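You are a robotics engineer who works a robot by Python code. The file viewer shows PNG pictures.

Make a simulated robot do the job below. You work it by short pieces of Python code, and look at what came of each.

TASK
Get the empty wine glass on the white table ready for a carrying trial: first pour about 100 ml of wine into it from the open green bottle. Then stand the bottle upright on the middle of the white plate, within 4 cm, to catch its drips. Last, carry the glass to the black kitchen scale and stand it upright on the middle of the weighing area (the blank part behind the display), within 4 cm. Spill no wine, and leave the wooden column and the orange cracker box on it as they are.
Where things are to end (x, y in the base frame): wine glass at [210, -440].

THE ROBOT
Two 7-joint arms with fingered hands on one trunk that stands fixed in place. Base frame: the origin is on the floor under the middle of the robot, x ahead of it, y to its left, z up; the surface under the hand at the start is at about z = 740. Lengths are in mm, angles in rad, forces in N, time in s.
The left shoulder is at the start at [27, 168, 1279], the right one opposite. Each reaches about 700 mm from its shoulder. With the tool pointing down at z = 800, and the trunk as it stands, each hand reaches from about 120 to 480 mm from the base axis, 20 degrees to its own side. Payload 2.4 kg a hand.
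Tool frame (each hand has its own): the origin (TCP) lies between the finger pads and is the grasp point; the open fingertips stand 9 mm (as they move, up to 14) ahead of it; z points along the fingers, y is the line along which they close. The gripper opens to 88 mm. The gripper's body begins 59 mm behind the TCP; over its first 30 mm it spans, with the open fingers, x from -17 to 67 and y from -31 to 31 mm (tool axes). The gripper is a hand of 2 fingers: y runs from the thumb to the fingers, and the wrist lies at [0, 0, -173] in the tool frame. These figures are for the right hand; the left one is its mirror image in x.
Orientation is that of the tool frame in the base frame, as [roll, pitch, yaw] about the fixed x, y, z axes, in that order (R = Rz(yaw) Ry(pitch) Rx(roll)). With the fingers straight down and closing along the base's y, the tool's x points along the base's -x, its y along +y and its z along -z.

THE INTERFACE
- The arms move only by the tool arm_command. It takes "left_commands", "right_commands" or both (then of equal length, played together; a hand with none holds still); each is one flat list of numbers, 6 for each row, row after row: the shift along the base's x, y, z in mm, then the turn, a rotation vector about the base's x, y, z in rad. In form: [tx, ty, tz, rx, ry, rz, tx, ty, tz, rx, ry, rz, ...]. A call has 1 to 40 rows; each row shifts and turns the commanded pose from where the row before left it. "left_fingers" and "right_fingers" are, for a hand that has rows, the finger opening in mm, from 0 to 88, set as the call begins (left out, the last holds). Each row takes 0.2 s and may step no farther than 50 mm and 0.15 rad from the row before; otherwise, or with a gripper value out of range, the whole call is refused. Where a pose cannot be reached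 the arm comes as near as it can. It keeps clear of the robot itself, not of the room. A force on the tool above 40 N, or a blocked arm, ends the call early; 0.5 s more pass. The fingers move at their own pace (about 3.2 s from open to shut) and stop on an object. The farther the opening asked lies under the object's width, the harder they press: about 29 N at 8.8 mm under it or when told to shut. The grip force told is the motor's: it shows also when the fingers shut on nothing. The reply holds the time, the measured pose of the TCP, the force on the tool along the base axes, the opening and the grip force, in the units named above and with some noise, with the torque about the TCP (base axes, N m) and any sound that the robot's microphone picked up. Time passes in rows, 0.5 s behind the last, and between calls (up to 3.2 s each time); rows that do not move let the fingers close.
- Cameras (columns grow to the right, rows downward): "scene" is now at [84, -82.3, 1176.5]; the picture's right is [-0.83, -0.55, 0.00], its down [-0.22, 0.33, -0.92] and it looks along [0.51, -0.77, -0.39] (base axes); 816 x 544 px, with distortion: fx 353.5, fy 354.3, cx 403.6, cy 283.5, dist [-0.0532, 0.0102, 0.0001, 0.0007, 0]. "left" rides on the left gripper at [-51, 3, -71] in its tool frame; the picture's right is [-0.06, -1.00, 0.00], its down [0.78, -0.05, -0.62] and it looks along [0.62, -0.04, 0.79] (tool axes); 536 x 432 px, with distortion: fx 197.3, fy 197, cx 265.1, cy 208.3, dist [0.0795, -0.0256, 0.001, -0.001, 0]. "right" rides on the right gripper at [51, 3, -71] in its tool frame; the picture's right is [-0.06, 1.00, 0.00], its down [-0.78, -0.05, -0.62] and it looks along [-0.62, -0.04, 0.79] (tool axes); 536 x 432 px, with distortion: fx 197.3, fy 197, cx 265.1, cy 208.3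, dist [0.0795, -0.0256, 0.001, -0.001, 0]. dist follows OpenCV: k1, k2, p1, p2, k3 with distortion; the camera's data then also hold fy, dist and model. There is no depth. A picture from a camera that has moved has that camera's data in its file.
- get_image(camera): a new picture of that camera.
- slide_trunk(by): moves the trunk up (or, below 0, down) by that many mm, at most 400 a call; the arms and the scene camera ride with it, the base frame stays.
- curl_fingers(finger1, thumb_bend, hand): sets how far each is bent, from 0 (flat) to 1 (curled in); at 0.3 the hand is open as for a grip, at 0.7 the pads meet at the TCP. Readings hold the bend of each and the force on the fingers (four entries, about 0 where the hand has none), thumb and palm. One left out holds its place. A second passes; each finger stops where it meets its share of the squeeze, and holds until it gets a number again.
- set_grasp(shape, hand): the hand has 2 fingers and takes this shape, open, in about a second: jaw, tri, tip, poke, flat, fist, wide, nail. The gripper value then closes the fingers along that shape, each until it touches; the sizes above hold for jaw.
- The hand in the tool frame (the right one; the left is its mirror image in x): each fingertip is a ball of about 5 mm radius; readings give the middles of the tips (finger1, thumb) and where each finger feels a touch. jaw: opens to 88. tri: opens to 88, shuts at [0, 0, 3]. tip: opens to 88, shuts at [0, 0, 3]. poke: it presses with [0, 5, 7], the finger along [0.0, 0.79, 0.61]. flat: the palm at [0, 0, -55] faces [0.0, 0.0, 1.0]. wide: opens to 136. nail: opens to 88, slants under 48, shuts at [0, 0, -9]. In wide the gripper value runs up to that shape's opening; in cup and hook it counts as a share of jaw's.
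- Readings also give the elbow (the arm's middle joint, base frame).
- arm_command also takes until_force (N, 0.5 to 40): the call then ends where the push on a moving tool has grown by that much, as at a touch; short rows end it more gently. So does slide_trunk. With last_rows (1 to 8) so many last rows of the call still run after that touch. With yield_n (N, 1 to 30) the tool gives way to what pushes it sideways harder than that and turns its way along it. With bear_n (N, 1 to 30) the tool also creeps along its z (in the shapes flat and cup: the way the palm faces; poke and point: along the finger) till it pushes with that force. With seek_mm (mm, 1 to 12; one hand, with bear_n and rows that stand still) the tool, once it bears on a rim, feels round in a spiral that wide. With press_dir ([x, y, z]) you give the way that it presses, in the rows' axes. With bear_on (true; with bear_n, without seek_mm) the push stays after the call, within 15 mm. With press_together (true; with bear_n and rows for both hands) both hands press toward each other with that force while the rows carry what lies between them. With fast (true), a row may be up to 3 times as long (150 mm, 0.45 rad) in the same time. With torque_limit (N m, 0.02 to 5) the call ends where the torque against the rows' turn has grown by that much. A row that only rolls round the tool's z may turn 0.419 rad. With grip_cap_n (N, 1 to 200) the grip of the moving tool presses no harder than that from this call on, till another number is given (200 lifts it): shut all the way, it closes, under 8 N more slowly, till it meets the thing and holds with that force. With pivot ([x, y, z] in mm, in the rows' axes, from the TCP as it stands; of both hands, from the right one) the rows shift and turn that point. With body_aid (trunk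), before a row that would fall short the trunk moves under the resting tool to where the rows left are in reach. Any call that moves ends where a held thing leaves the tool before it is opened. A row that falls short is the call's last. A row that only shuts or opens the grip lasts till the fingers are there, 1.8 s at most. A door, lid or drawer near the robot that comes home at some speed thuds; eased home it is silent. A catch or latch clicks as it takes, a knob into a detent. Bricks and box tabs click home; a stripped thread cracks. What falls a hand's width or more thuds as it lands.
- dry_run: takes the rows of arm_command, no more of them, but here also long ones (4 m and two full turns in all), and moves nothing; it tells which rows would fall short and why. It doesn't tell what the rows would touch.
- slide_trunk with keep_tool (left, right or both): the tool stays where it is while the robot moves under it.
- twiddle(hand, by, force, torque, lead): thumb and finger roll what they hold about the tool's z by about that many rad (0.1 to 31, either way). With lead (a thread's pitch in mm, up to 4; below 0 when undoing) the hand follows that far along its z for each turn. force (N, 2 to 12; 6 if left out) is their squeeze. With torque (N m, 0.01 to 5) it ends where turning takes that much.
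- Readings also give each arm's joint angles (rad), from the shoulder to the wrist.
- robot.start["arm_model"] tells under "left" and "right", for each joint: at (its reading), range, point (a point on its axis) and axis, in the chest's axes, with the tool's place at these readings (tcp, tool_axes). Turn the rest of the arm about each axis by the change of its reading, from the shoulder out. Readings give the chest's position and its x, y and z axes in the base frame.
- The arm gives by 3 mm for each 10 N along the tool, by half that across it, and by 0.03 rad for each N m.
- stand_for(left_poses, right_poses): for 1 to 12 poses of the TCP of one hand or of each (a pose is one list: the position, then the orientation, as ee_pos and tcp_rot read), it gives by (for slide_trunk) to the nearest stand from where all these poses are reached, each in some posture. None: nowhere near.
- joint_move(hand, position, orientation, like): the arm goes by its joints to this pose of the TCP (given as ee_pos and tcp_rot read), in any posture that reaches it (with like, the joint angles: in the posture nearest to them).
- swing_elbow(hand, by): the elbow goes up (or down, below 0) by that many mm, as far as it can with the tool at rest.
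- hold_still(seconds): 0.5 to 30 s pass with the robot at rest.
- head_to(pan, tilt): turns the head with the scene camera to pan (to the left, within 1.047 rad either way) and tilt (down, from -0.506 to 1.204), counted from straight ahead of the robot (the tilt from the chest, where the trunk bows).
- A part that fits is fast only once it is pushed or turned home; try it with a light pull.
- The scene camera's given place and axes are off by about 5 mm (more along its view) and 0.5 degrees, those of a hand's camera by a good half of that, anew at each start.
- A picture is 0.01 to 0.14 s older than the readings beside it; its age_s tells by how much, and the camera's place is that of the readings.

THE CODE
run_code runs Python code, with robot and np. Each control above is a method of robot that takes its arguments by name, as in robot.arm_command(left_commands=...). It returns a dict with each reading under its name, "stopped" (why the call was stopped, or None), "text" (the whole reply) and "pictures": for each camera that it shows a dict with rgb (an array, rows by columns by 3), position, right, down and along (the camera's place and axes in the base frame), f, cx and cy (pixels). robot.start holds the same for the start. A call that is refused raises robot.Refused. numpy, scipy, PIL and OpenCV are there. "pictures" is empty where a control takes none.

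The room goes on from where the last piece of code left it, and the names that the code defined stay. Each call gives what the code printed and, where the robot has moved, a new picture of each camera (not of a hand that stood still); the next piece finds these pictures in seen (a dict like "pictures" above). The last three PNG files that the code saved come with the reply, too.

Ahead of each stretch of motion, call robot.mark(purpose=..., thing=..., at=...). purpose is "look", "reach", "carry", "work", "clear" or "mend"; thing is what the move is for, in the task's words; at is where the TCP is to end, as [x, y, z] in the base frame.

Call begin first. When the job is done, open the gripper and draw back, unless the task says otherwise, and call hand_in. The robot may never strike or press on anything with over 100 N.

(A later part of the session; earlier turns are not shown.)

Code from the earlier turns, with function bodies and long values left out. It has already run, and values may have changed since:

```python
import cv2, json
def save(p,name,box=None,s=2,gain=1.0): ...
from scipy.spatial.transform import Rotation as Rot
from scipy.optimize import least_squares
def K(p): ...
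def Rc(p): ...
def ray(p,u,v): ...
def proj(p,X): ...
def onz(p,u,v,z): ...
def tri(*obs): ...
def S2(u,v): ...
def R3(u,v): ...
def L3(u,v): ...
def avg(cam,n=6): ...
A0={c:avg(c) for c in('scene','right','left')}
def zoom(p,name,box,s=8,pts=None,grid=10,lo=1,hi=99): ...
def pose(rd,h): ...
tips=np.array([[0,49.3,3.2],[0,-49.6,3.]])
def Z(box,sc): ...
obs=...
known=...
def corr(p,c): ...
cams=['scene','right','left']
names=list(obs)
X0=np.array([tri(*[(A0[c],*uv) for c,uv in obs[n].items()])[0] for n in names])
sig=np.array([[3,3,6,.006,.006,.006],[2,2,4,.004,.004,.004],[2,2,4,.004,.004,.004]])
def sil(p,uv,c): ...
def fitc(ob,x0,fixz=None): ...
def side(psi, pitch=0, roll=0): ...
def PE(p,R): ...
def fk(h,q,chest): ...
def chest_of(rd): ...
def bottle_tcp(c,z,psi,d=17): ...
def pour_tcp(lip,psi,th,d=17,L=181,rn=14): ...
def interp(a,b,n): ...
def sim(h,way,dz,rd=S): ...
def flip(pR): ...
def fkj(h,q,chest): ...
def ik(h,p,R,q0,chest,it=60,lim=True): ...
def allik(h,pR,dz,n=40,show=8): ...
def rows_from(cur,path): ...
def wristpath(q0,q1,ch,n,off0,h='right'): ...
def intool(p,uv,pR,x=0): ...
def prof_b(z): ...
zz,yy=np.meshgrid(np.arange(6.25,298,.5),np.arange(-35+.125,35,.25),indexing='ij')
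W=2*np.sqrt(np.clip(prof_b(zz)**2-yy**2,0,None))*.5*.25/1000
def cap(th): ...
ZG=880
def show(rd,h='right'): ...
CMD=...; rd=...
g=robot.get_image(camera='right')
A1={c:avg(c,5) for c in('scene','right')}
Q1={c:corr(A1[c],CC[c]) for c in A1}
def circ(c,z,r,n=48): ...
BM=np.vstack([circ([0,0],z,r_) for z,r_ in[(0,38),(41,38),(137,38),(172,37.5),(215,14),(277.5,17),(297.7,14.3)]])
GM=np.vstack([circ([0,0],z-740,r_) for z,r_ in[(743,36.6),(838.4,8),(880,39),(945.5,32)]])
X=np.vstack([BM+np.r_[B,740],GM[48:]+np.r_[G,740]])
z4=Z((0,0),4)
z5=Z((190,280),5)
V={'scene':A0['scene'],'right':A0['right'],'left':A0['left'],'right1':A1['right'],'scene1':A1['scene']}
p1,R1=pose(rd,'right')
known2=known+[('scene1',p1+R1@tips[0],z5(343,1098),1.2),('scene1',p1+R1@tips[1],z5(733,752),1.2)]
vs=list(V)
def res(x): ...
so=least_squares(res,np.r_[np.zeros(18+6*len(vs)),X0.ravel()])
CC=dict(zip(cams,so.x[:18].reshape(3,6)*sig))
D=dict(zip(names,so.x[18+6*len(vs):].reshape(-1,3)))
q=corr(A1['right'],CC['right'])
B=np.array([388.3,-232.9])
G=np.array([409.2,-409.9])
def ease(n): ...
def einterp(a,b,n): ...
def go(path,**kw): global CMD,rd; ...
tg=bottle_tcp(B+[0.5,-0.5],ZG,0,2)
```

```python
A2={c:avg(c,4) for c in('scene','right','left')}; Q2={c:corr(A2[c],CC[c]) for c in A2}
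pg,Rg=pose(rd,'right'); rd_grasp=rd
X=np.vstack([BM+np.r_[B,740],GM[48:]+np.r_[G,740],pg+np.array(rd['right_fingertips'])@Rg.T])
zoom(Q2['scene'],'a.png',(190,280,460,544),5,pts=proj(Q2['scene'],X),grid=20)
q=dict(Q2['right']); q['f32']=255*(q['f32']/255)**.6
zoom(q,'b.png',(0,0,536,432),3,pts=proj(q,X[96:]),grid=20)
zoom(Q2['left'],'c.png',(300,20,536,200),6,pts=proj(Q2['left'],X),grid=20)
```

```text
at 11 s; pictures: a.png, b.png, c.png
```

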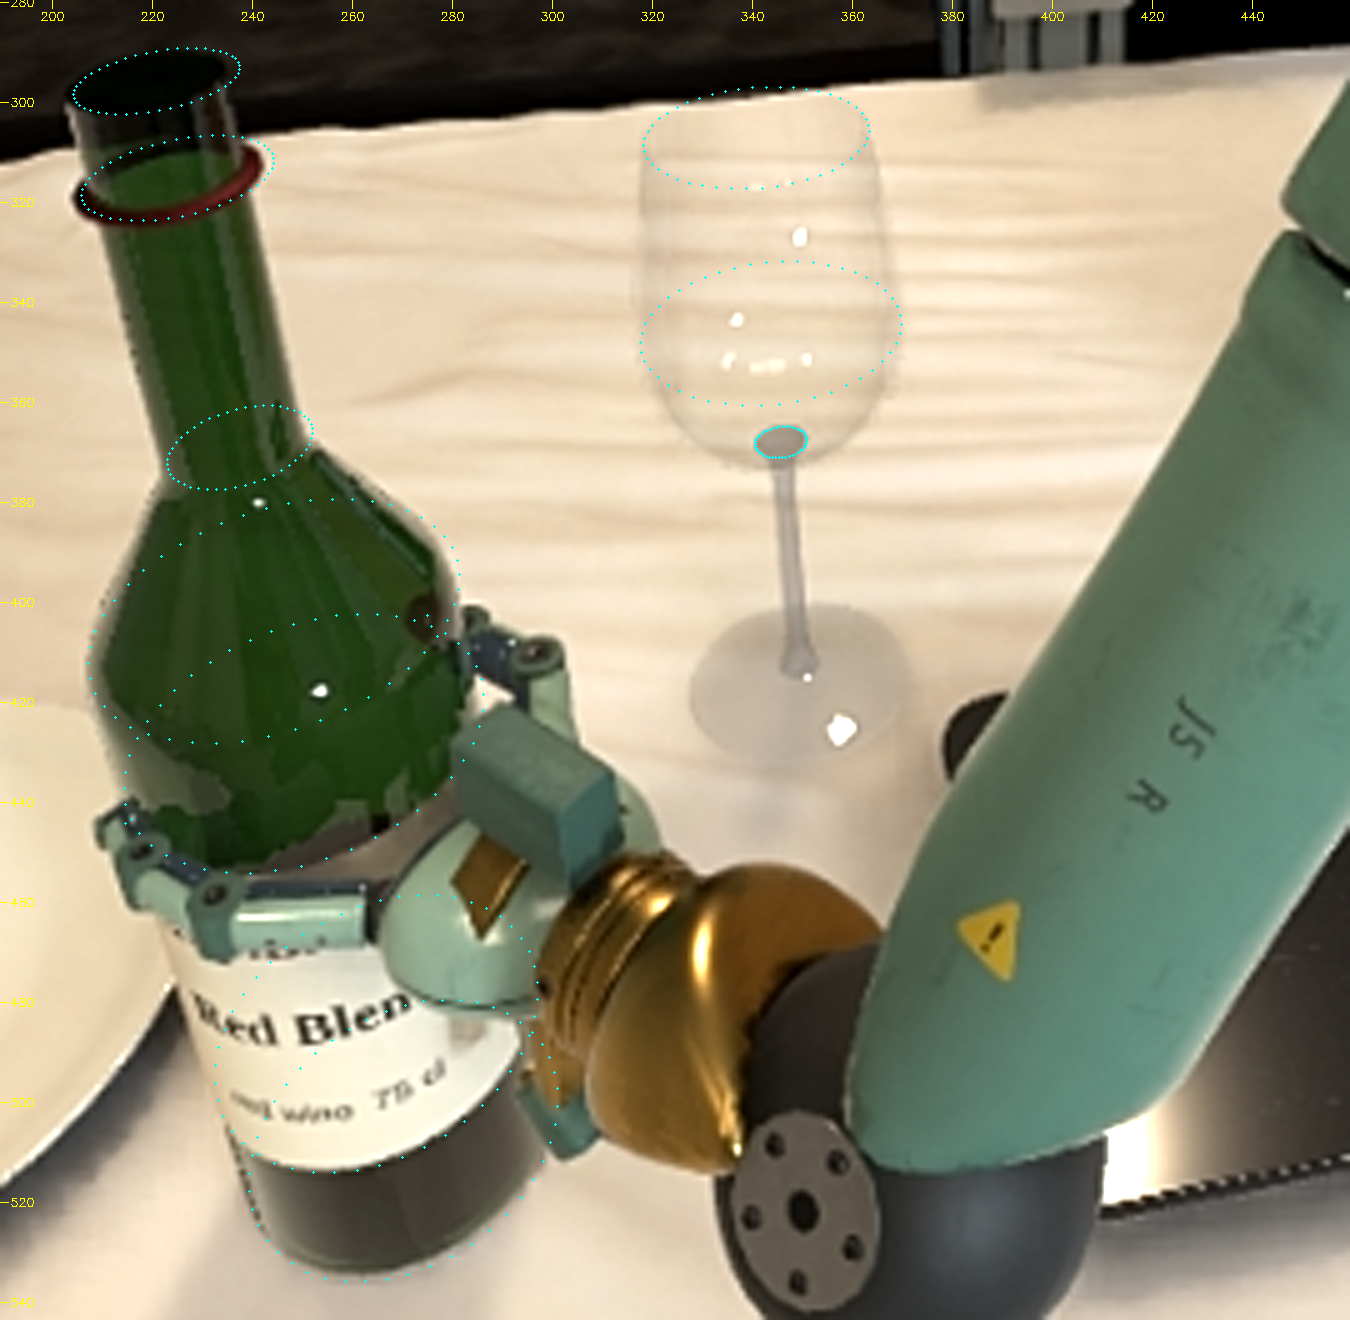

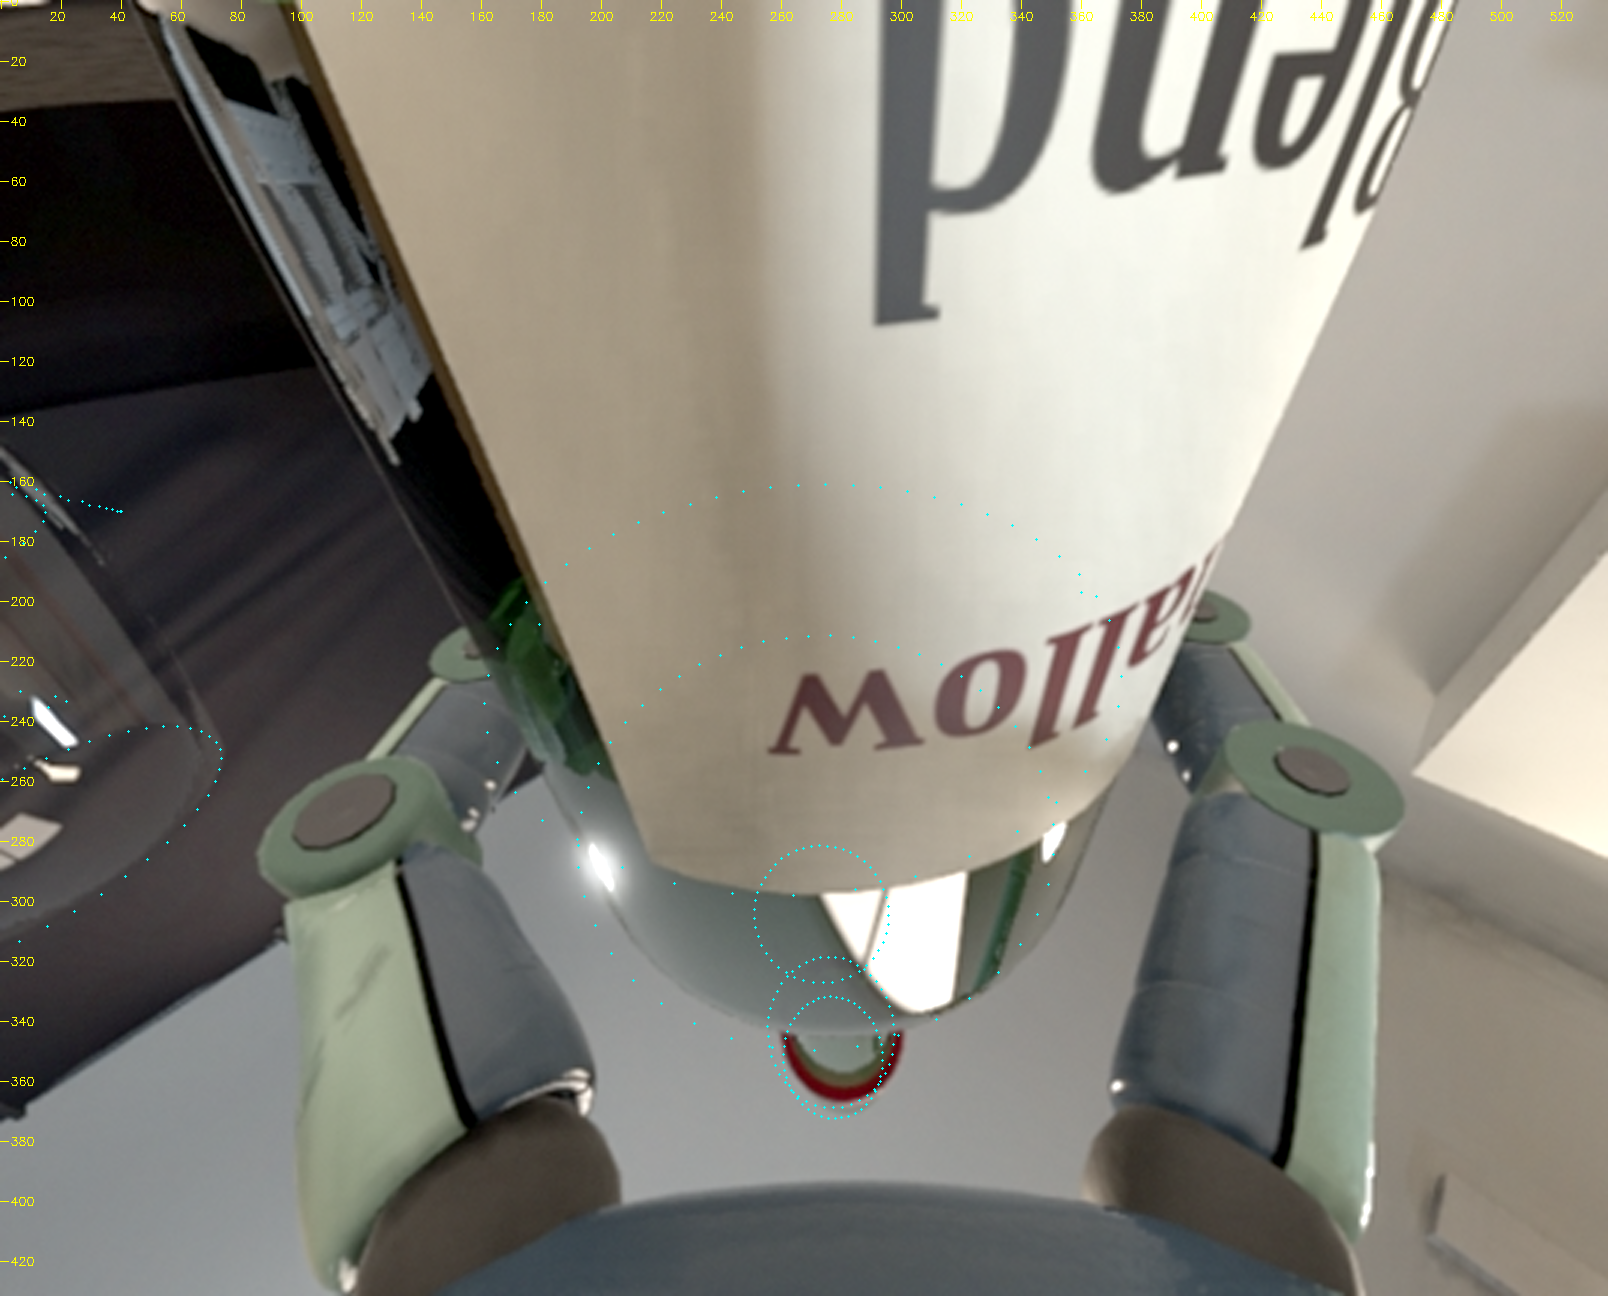

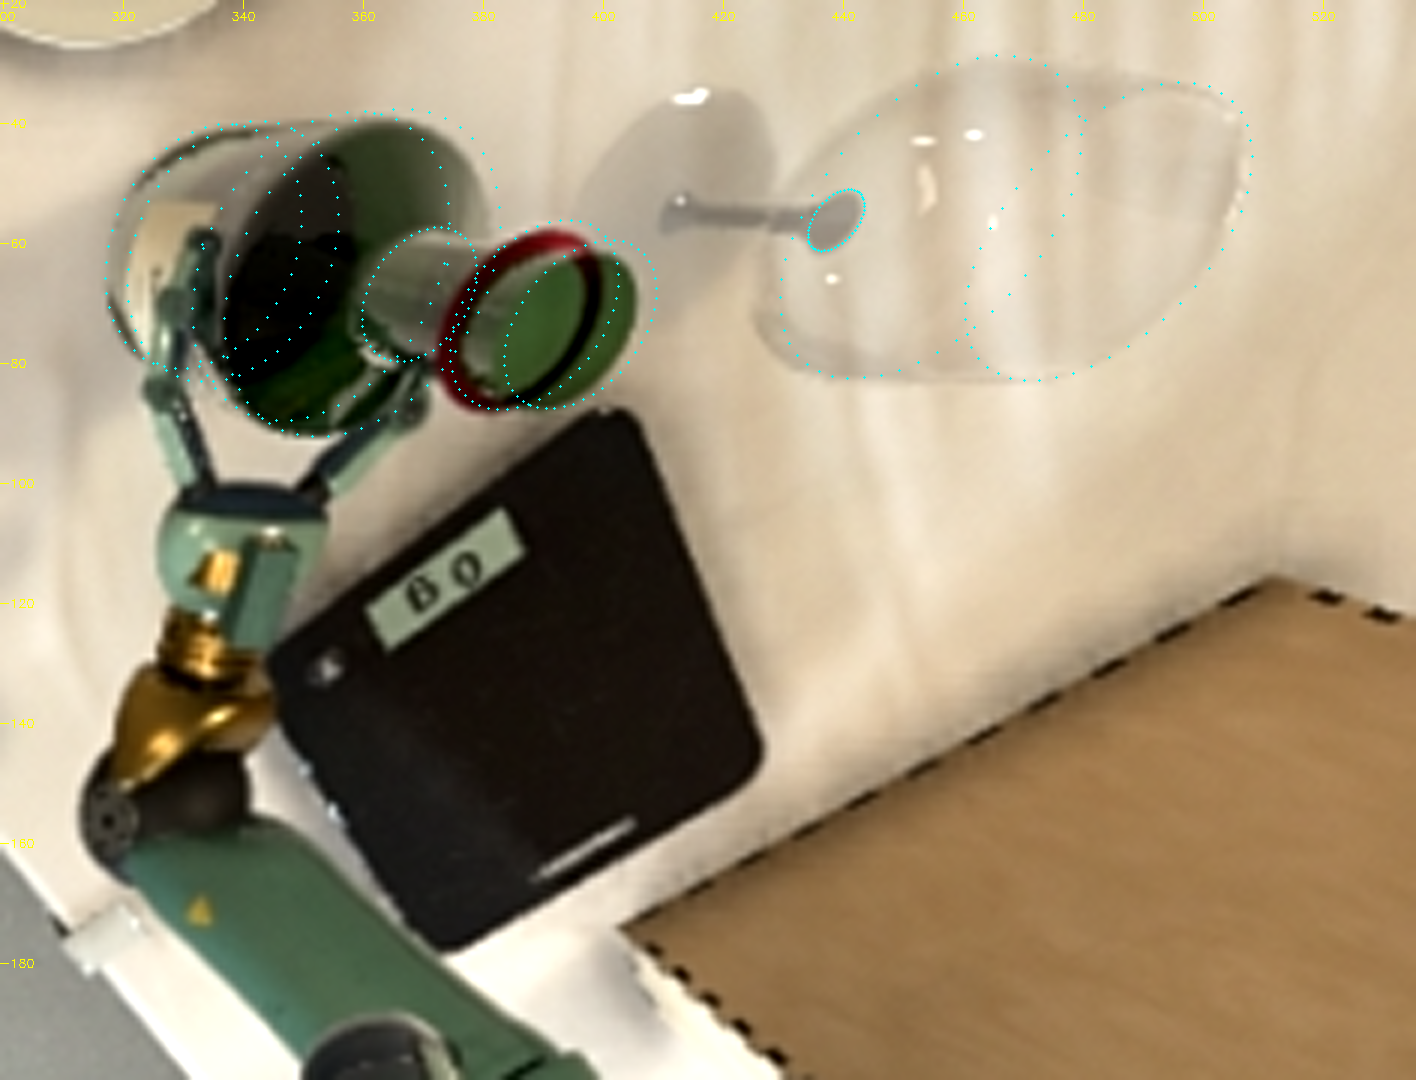

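```python
def ss(u): u=np.clip(u,0,1); return 3*u*u-2*u**3
a=CMD[0].copy(); b=np.array([411.,-249,972]); n=28
path=[]
for u in np.linspace(0,1,n+1)[1:]:
    p=a.copy(); p[2]+=(b[2]-a[2])*ss(u/.65); p[:2]+=(b-a)[:2]*ss((u-.15)/.85)
    path.append((p,side(0,0,65*ss((u-.2)/.8))))
t=robot.dry_run(right_commands=rows_from(CMD,path+[(b,side(0,0,100))]))['text']; print(t)
if t.startswith('every'):
    robot.mark(purpose='carry',thing='green bottle',at=b.tolist())
    go(path+[path[-1]]*8); show(rd)
```

```text
every row is in reach
right fingertips at the last pose, as now bent (base frame): [[414.0, -255.0, 1010.0], [413.0, -241.0, 935.0]]
t 18.0 stopped None
clock: 18.0
right_ee_pos: [411.8, -248.6, 973.6]
right_tcp_rot: [1.57, 0.437, 1.571]
right_ft_force: [0.1, -1.2, -7.2]
right_mean force: [-0.01, 0.09, -6.89]
right_moment: [-0.27, -0.02, -0.02]
right_gripper_width: 60.4
right_grip_force: 29.0
right_shape: jaw
right_bend: [0.41, 0.43]
right_finger forces: [24.4, 0.0, 0.1, 0.0, 30.7, 0.0]
right_fingertips: [[0.0, 37.2, 2.8], [0.4, -40.3, 2.0]]
right_touch: [[0.3, 34.8, 2.7], [0.2, -37.5, 1.1]]
right_joint angles: [0.637, 1.038, -1.585, 1.747, -1.152, -1.14, 1.902]
right_elbow: [117.9, -388.9, 1147.6]
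right joints allow a turn about the tool's z of: [1.047, -5.061]
trunk travel left (down, up): [-508.0, 342.0]
chest position: [12.5, -1.9, 1278.8]
chest axes: [[0.9995, 0.0001, -0.0315], [0.0, 1.0, 0.0018], [0.0315, -0.0018, 0.9995]]
head pan, tilt: [-0.988, 0.4]
at 18 s; pictures: scene, right
```

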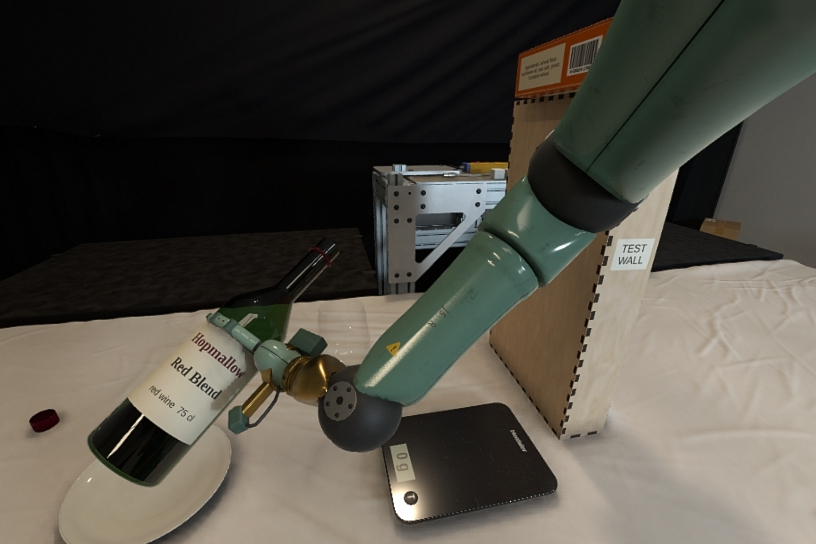

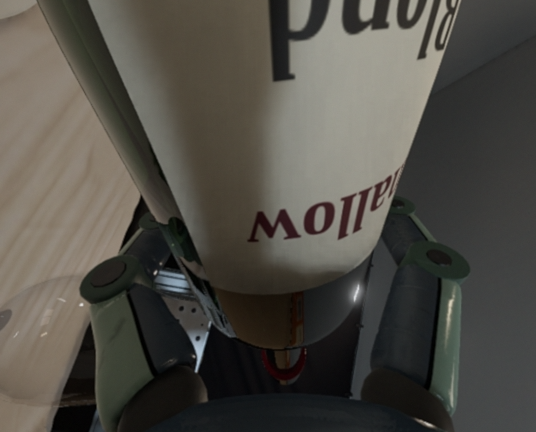

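```python
rd65=rd
A3={c:avg(c,4) for c in('scene','right','left')}; Q3={c:corr(A3[c],CC[c]) for c in A3}
p3,R3_=pose(rd,'right')
# bottle frame in tool at grasp
Rb0=Rot.from_rotvec([-0.008,0,0]).as_matrix(); tb0=np.r_[B,740.3]
HB=(Rg.T@(tb0-pg),Rg.T@Rb0)
def bw(pR,H=None):
    H=H or HB; return pR[0]+pR[1]@H[0],pR[1]@H[1]
BM=np.vstack([circ([0,0],z,r_) for z,r_ in[(1,37.2),(41.5,37.6),(137,37.6),(169,37),(215,14),(277.4,16.7),(297.7,14.1)]])
GM=np.vstack([circ([0,0],z-740,r_) for z,r_ in[(743,36.6),(838.7,8),(875,38.7),(945.5,31)]])
t,R=bw((p3,R3_)); X=np.vstack([t+BM@R.T,GM[48:]+np.r_[G,740]])
zoom(Q3['scene'],'a.png',(70,220,420,500),4,pts=proj(Q3['scene'],X),grid=20,hi=90)
q=dict(Q3['right']); q['f32']=255*(q['f32']/255)**.6
# future glass position in the hand camera
pf,Rf=np.array([411,-249,979.]),side(0,0,91)
Xg=(GM[48:]+np.r_[G,740]-pf)@Rf@R3_.T+p3
zoom(q,'b.png',(0,0,536,432),3,pts=proj(q,np.vstack([X[96:336],Xg])),grid=20)
zoom(Q3['left'],'c.png',(260,0,536,200),6,pts=proj(Q3['left'],X),grid=20)
```

```text
at 18 s; pictures: a.png, b.png, c.png
```

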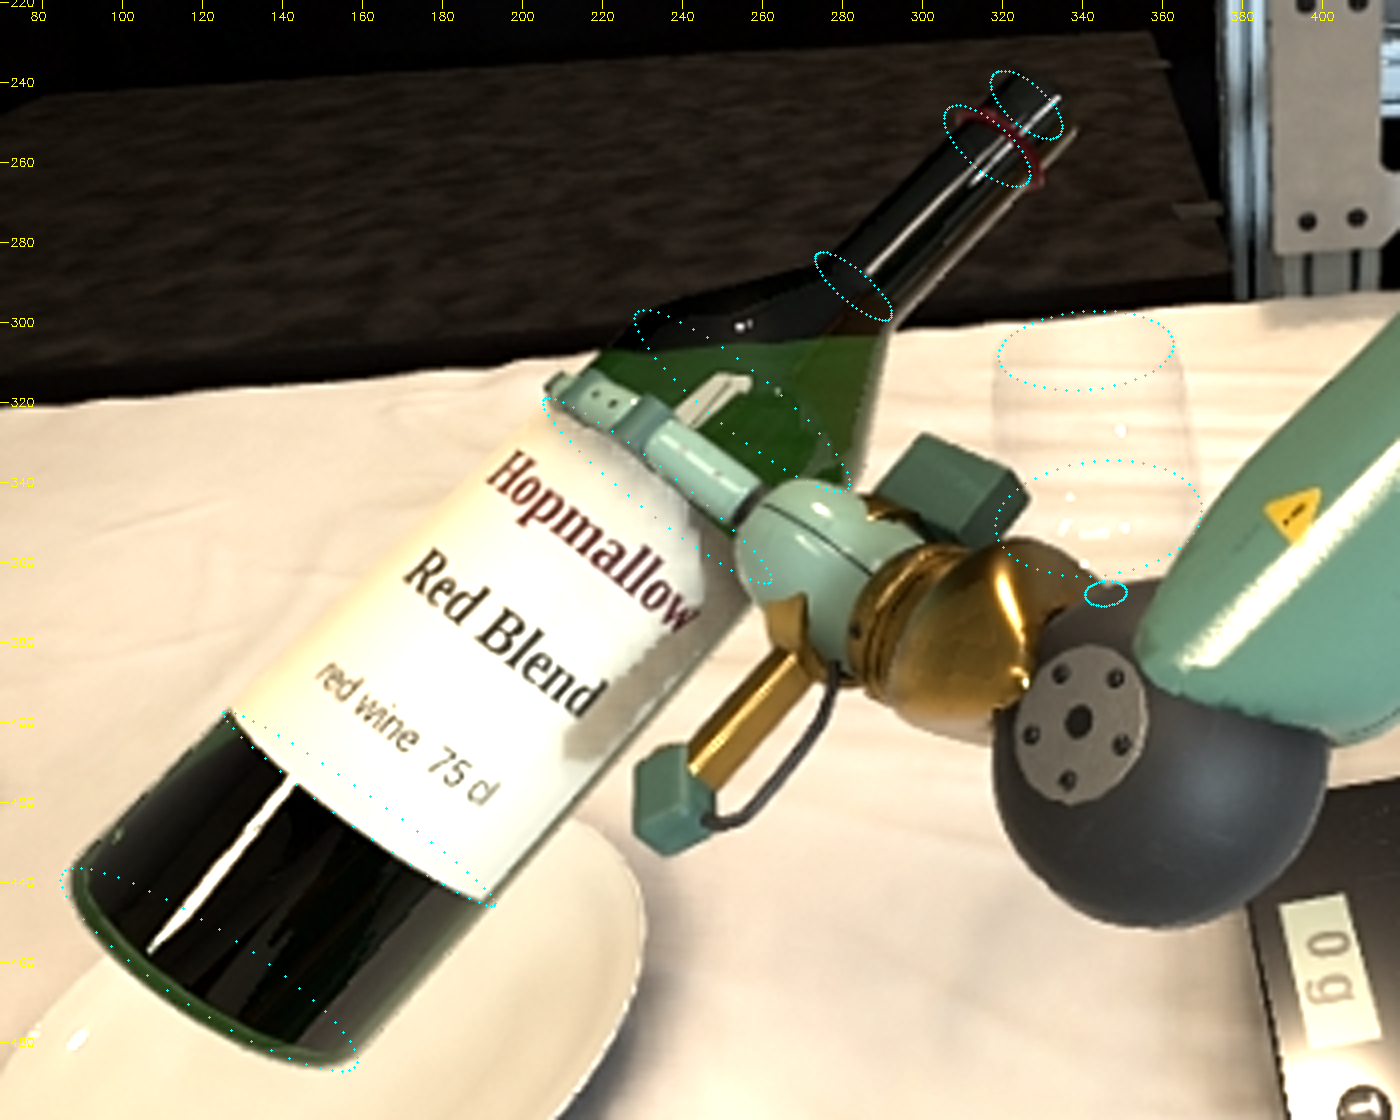

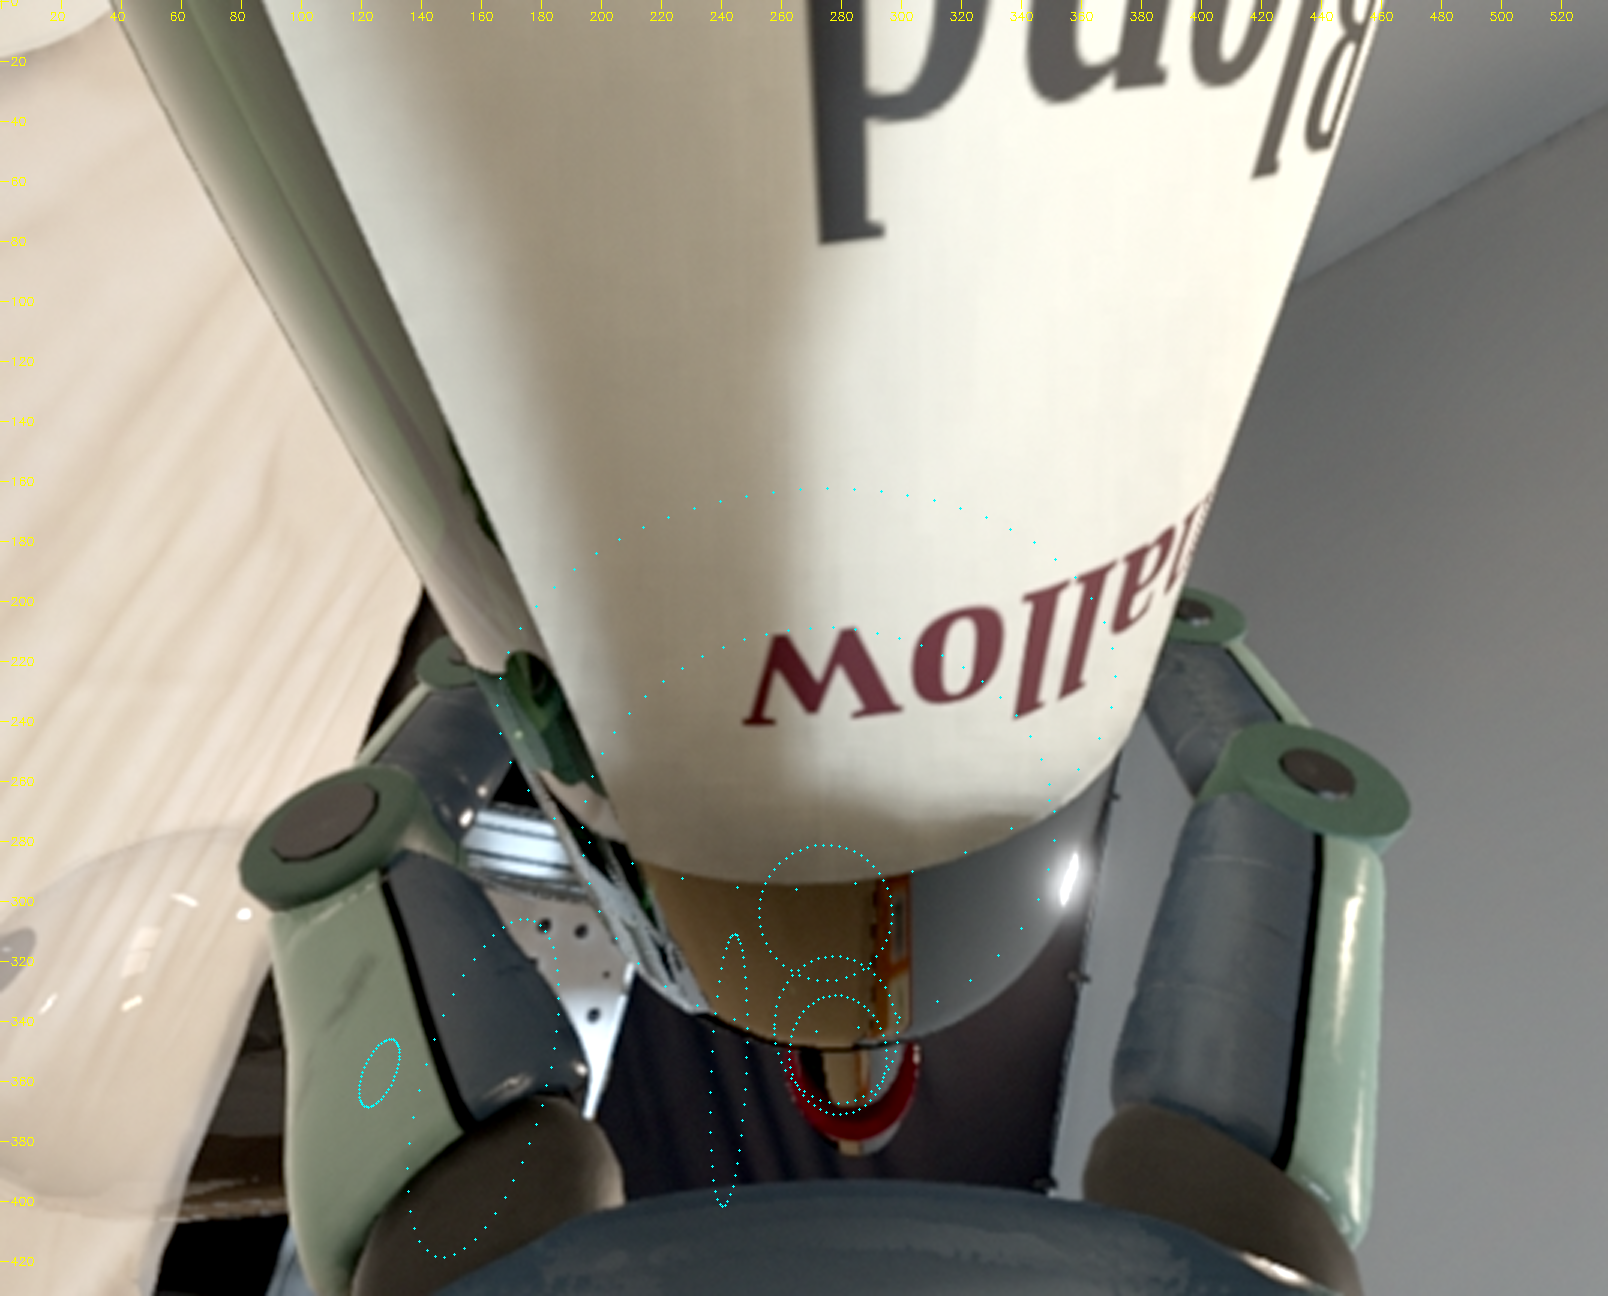

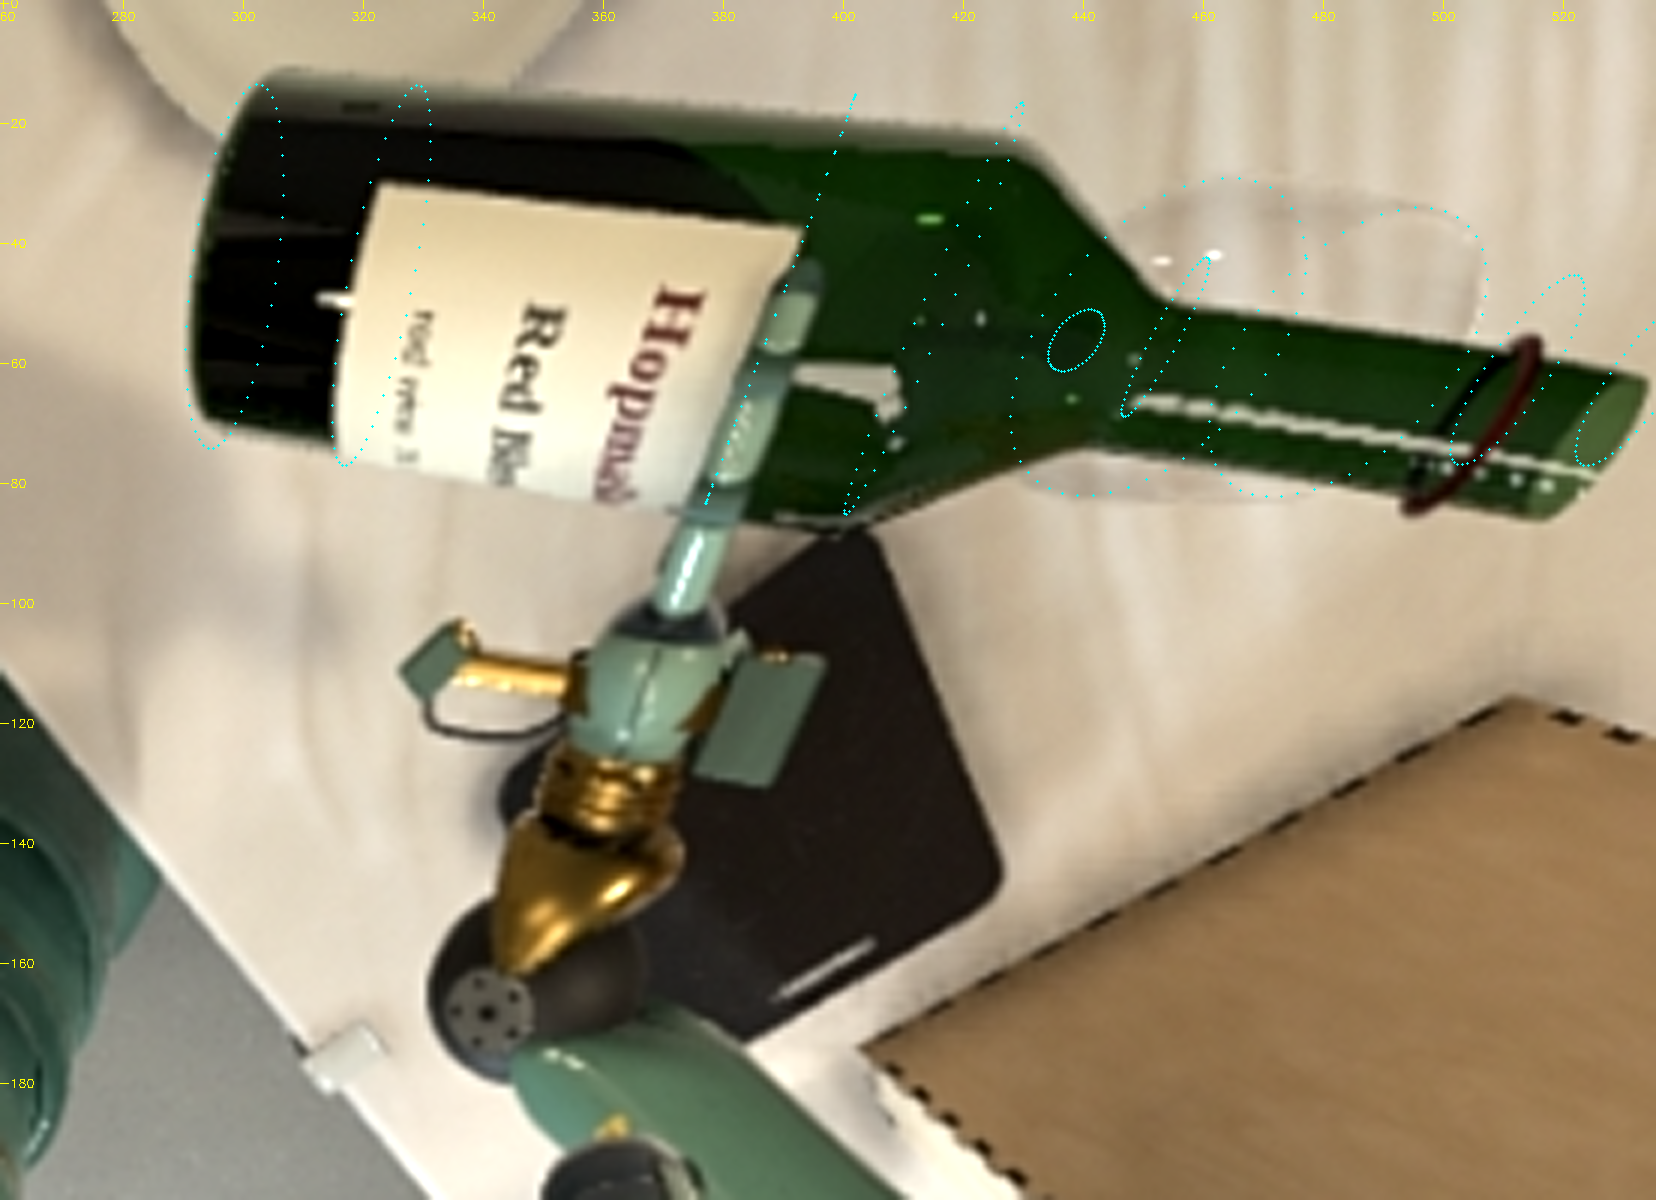

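```python
ya=Z((70,220),4); yb=Z((0,0),3); yc=Z((260,0),6)
s3,r3,l3=Q3['scene'],Q3['right'],Q3['left']
silo=[(s3,ya(*xy),37.3) for xy in[(75,862),(222,715),(370,1048),(495,905),(690,672)]]+[(r3,yb(*xy),37.3) for xy in[(110,2),(210,200),(320,400),(425,592),(540,810),(1385,2),(1320,200),(1245,400),(1172,600)]]+[(l3,yc(*xy),37.3) for xy in[(320,68),(700,105),(980,132),(240,432),(500,488)]]+[(l3,yc(*xy),13.9) for xy in[(1220,308),(1500,345),(1120,450),(1390,494)]]+[(s3,ya(*xy),13.9) for xy in[(900,328),(1020,197)]]
pto=[(s3,ya(998,147),277.4,.7),(l3,yc(1471,426),277.4,1),(r3,yb(851,1061),277.4,1.5),(l3,yc(1588,448),297.7,1)]
t0_,R0_=bw((p3,R3_))
def bp(x): return t0_+x[:3],R0_@Rot.from_rotvec([x[3],x[4],0]).as_matrix()
def f(x):
    t,R=bp(x); a=R[:,2]; e=[]
    for p,uv,r_ in silo:
        o,d=ray(p,*uv); n_=np.cross(d,a); e.append((abs((o-t)@n_)/np.linalg.norm(n_)-r_)/.7)
    for p,uv,z,sg in pto: e+=list((proj(p,t+a*z)[0]-uv)/sg)
    return e
so=least_squares(f,np.zeros(5)); print(so.x,so.fun.round(1))
t,R=bp(so.x); HB=(R3_.T@(t-p3),R3_.T@R); HB3=HB
def binfo(t,R):
    a=R[:,2]; m=t+a*297.7; dn=np.array([0,0,-1.]); dn=dn-a*(dn@a); dn/=np.linalg.norm(dn)
    return dict(tilt=round(float(np.degrees(np.arccos(a[2]))),2),az=round(float(np.degrees(np.arctan2(a[1],a[0]))),1),mouth=m.round(1),lip=(m+14*dn).round(1),base=t.round(1))
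print(binfo(t,R),HB, HB[0]+HB[1][:,2]*140)
# label tracker
def gray(p):
    g=cv2.cvtColor(p['rgb'],cv2.COLOR_RGB2GRAY).astype(np.float32); g=g/(cv2.GaussianBlur(g,(0,0),15)+3); return np.clip(g*128,0,255).astype(np.uint8)
g3=gray(A3['right']); mask=np.zeros_like(g3)
cv2.fillPoly(mask,[np.array([[262,8],[440,8],[420,70],[262,90]]),np.array([[242,205],[375,175],[362,240],[242,248]])],255)
F2=cv2.goodFeaturesToTrack(g3,60,.04,5,mask=mask)
def oncyl(p,uv,t,R,r_=37.5):
    o,d=ray(p,*uv); o=R.T@(o-t); d=R.T@d; A=d[:2]@d[:2]; Bq=o[:2]@d[:2]; C=o[:2]@o[:2]-r_**2
    return o+d*(-Bq-np.sqrt(Bq*Bq-A*C))/A
F3=np.array([oncyl(r3,uv,t,R) for uv in F2[:,0]]); print(len(F3))
camT=dict(r3); camT['position']=R3_.T@(r3['position']-p3); camT['right'],camT['down'],camT['along']=Rc(r3)@R3_
def track(p):
    n2,st,er=cv2.calcOpticalFlowPyrLK(g3,gray(p),F2,None,winSize=(17,17),maxLevel=3); ok=st[:,0]>0
    c=HB3[0]+HB3[1][:,2]*140
    def H(x): Rr_=Rot.from_rotvec(x[3:]).as_matrix(); return c+x[:3]+Rr_@(HB3[0]-c),Rr_@HB3[1]
    so=least_squares(lambda x:(proj(camT,H(x)[0]+F3[ok]@H(x)[1].T)-n2[ok,0]).ravel(),np.zeros(6),loss='soft_l1',f_scale=.3)
    print('in-hand shift',so.x[:3].round(2),'deg',np.degrees(so.x[3:]).round(2),'res',np.median(np.abs(so.fun)).round(2)); return H(so.x)
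print(binfo(*bw((pg,Rg),track(A2['right']))))
track(seen['right']);track(rd65['pictures']['right'])
# wine level from the left picture
for xy in[(680,145),(720,175),(760,218)]:
    X=oncyl(l3,yc(*xy),t,R,34.5); Xw=t+R@X; th=np.arccos(R[2,2]); print(X,Xw,W[t[2]+zz*np.cos(th)-yy*np.sin(th)<Xw[2]].sum())
```

```text
[ 4.026  1.629 -2.45  -0.021 -0.05 ] [-1.6 -0.5  1.7  1.5 -1.4 -1.9 -1.8 -1.7 -1.5 -1.2  0.2  0.1 -0.2 -0.6 -0.1 -0.9 -1.4 -1.7  1.4 -1.2 -0.3 -1.5 -0.7  2.4  1.3  0.1  0.8  0.3  0.1  0.5  0.8
 -0.  -0.1]
{'tilt': 63.28, 'az': -93.4, 'mouth': array([ 398.2, -385.9, 1043.9]), 'lip': array([ 397.9, -392.2, 1031.4]), 'base': array([ 413.8, -120.5,  910. ])} (array([143.014,  -3.378,   2.054]), array([[-0.052,  0.03 , -0.998],
       [ 0.007,  1.   ,  0.03 ],
       [ 0.999, -0.005, -0.053]])) [ 3.27   0.823 -5.299]
39
in-hand shift [-1.94  7.27  1.75] deg [-5.95  2.63 -4.96] res 1.03
{'tilt': 6.42, 'az': 95.8, 'mouth': array([ 385.3, -205.6, 1036.2]), 'lip': array([ 383.9, -191.8, 1034.6]), 'base': array([ 388.7, -238.8,  740.4])}
in-hand shift [-0. -0. -0.] deg [ 0. -0.  0.] res 0.0
Traceback (most recent call last):
  File "code20", line 38, in <module>
    track(seen['right']);track(rd65['pictures']['right'])
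                               ~~~~~~~~~~~~~~~~^^^^^^^^^
KeyError: 'right'
at 18 s; pictures: none, as the robot has not moved
```

```python
for xy in[(680,145),(720,175),(760,218)]:
    X=oncyl(l3,yc(*xy),t,R,34.5); Xw=t+R@X; th=np.arccos(R[2,2]); print('near',X,Xw,W[t[2]+zz*np.cos(th)-yy*np.sin(th)<Xw[2]].sum())
    o,d=ray(l3,*yc(*xy)); o_=R.T@(o-t); d_=R.T@d; A=d_[:2]@d_[:2]; Bq=o_[:2]@d_[:2]; C=o_[:2]@o_[:2]-34**2
    Xw=o+d*(-Bq+np.sqrt(Bq*Bq-A*C))/A; print('far',Xw,W[t[2]+zz*np.cos(th)-yy*np.sin(th)<Xw[2]].sum())
s0=corr(A0['scene'],CC['scene']); zq=Z((200,360),7)
for xy in[(330,628),(400,590),(470,574)]:
    o,d=ray(s0,*zq(*xy)); o_=o-np.r_[B,740]; A=d[:2]@d[:2]; Bq=o_[:2]@d[:2]; C=o_[:2]@o_[:2]-34**2
    print(o_+d*(-Bq+np.sqrt(Bq*Bq-A*C))/A)
```

```text
near [ 28.822  18.961 107.384] [ 436.87  -208.932  976.063] 531.4383723984591
far [ 439.463 -220.803  945.276] 278.81425823544515
near [ 24.422  24.368 118.146] [ 431.878 -215.899  985.601] 595.4142560569276
far [ 434.905 -233.212  943.897] 267.01516314071426
near [ 18.142  29.345 129.554] [ 424.978 -223.554  994.989] 647.8804767271105
far [ 427.808 -246.671  943.4  ] 262.71375094705525
[33.71  -4.43  75.706]
[ 29.742 -16.474  76.683]
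[ 22.008 -25.916  77.032]
at 18 s; pictures: none, as the robot has not moved
```

```python
def lip_pose(lip,roll):
    R=side(0,0,roll); t,Rb=bw((np.zeros(3),R)); return np.array(lip,float)-binfo(t,Rb)['lip'],R
tg=lip_pose([408.5,-405,967],86.7); print(tg[0],binfo(*bw(tg)))
robot.mark(purpose='work',thing='pour wine from the green bottle into the wine glass',at=tg[0].tolist())
go(einterp(CMD,tg,14)+[tg]*15); show(rd); LOG=[rd]
def look(n=4):
    global QQ
    QQ={c:corr(avg(c,n),CC[c]) for c in('scene','right','left')}
    t,R=bw(pose(rd,'right')); print(binfo(t,R)); X=np.vstack([t+BM[::2]@R.T,GM[48::2]+np.r_[G,740]])
    zoom(QQ['scene'],'a.png',(260,250,420,400),7,pts=proj(QQ['scene'],X),grid=10,hi=95)
    q=dict(QQ['right']); q['f32']=255*(q['f32']/255)**.6
    zoom(q,'b.png',(60,180,460,432),3,pts=proj(q,X[48:]),grid=20)
    zoom(QQ['left'],'c.png',(240,0,536,140),5,pts=proj(QQ['left'],X),grid=20)
look(); track(QQ['right']);
```

```text
[ 422.1 -250.2  966.5] {'tilt': 84.98, 'az': -93.0, 'mouth': array([ 408.5, -403.8,  980.9]), 'lip': array([ 408.5, -405. ,  967. ]), 'base': array([ 424.2, -107.6,  954.9])}
t 23.9 stopped None
clock: 23.9
right_ee_pos: [421.9, -249.3, 966.6]
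right_tcp_rot: [1.57, 0.057, 1.57]
right_ft_force: [0.7, 0.7, -6.7]
right_mean force: [-0.16, 0.02, -6.74]
right_moment: [-0.22, -0.01, 0.01]
right_gripper_width: 60.3
right_grip_force: 28.7
right_shape: jaw
right_bend: [0.42, 0.43]
right_finger forces: [24.1, 0.1, 0.1, 0.0, 30.9, 0.1]
right_fingertips: [[-0.3, 35.7, 3.5], [0.4, -40.3, 2.0]]
right_touch: [[1.7, 33.6, 3.2], [0.0, -38.6, 0.6]]
right_joint angles: [0.604, 1.005, -1.522, 1.679, -1.175, -1.087, 2.306]
right_elbow: [117.9, -381.7, 1138.2]
right joints allow a turn about the tool's z of: [0.698, -5.585]
trunk travel left (down, up): [-508.0, 342.0]
chest position: [12.5, -1.9, 1278.8]
chest axes: [[0.9995, 0.0001, -0.0315], [0.0, 1.0, 0.0018], [0.0315, -0.0018, 0.9995]]
head pan, tilt: [-0.988, 0.4]
{'tilt': 85.02, 'az': -93.1, 'mouth': array([ 408.2, -402.9,  980.9]), 'lip': array([ 408.1, -404.1,  967. ]), 'base': array([ 424.1, -106.7,  955.1])}
in-hand shift [-0.22 -0.61 -0.09] deg [0.22 0.22 0.3 ] res 0.07
at 24 s; pictures: scene, right, a.png, b.png, c.png
```

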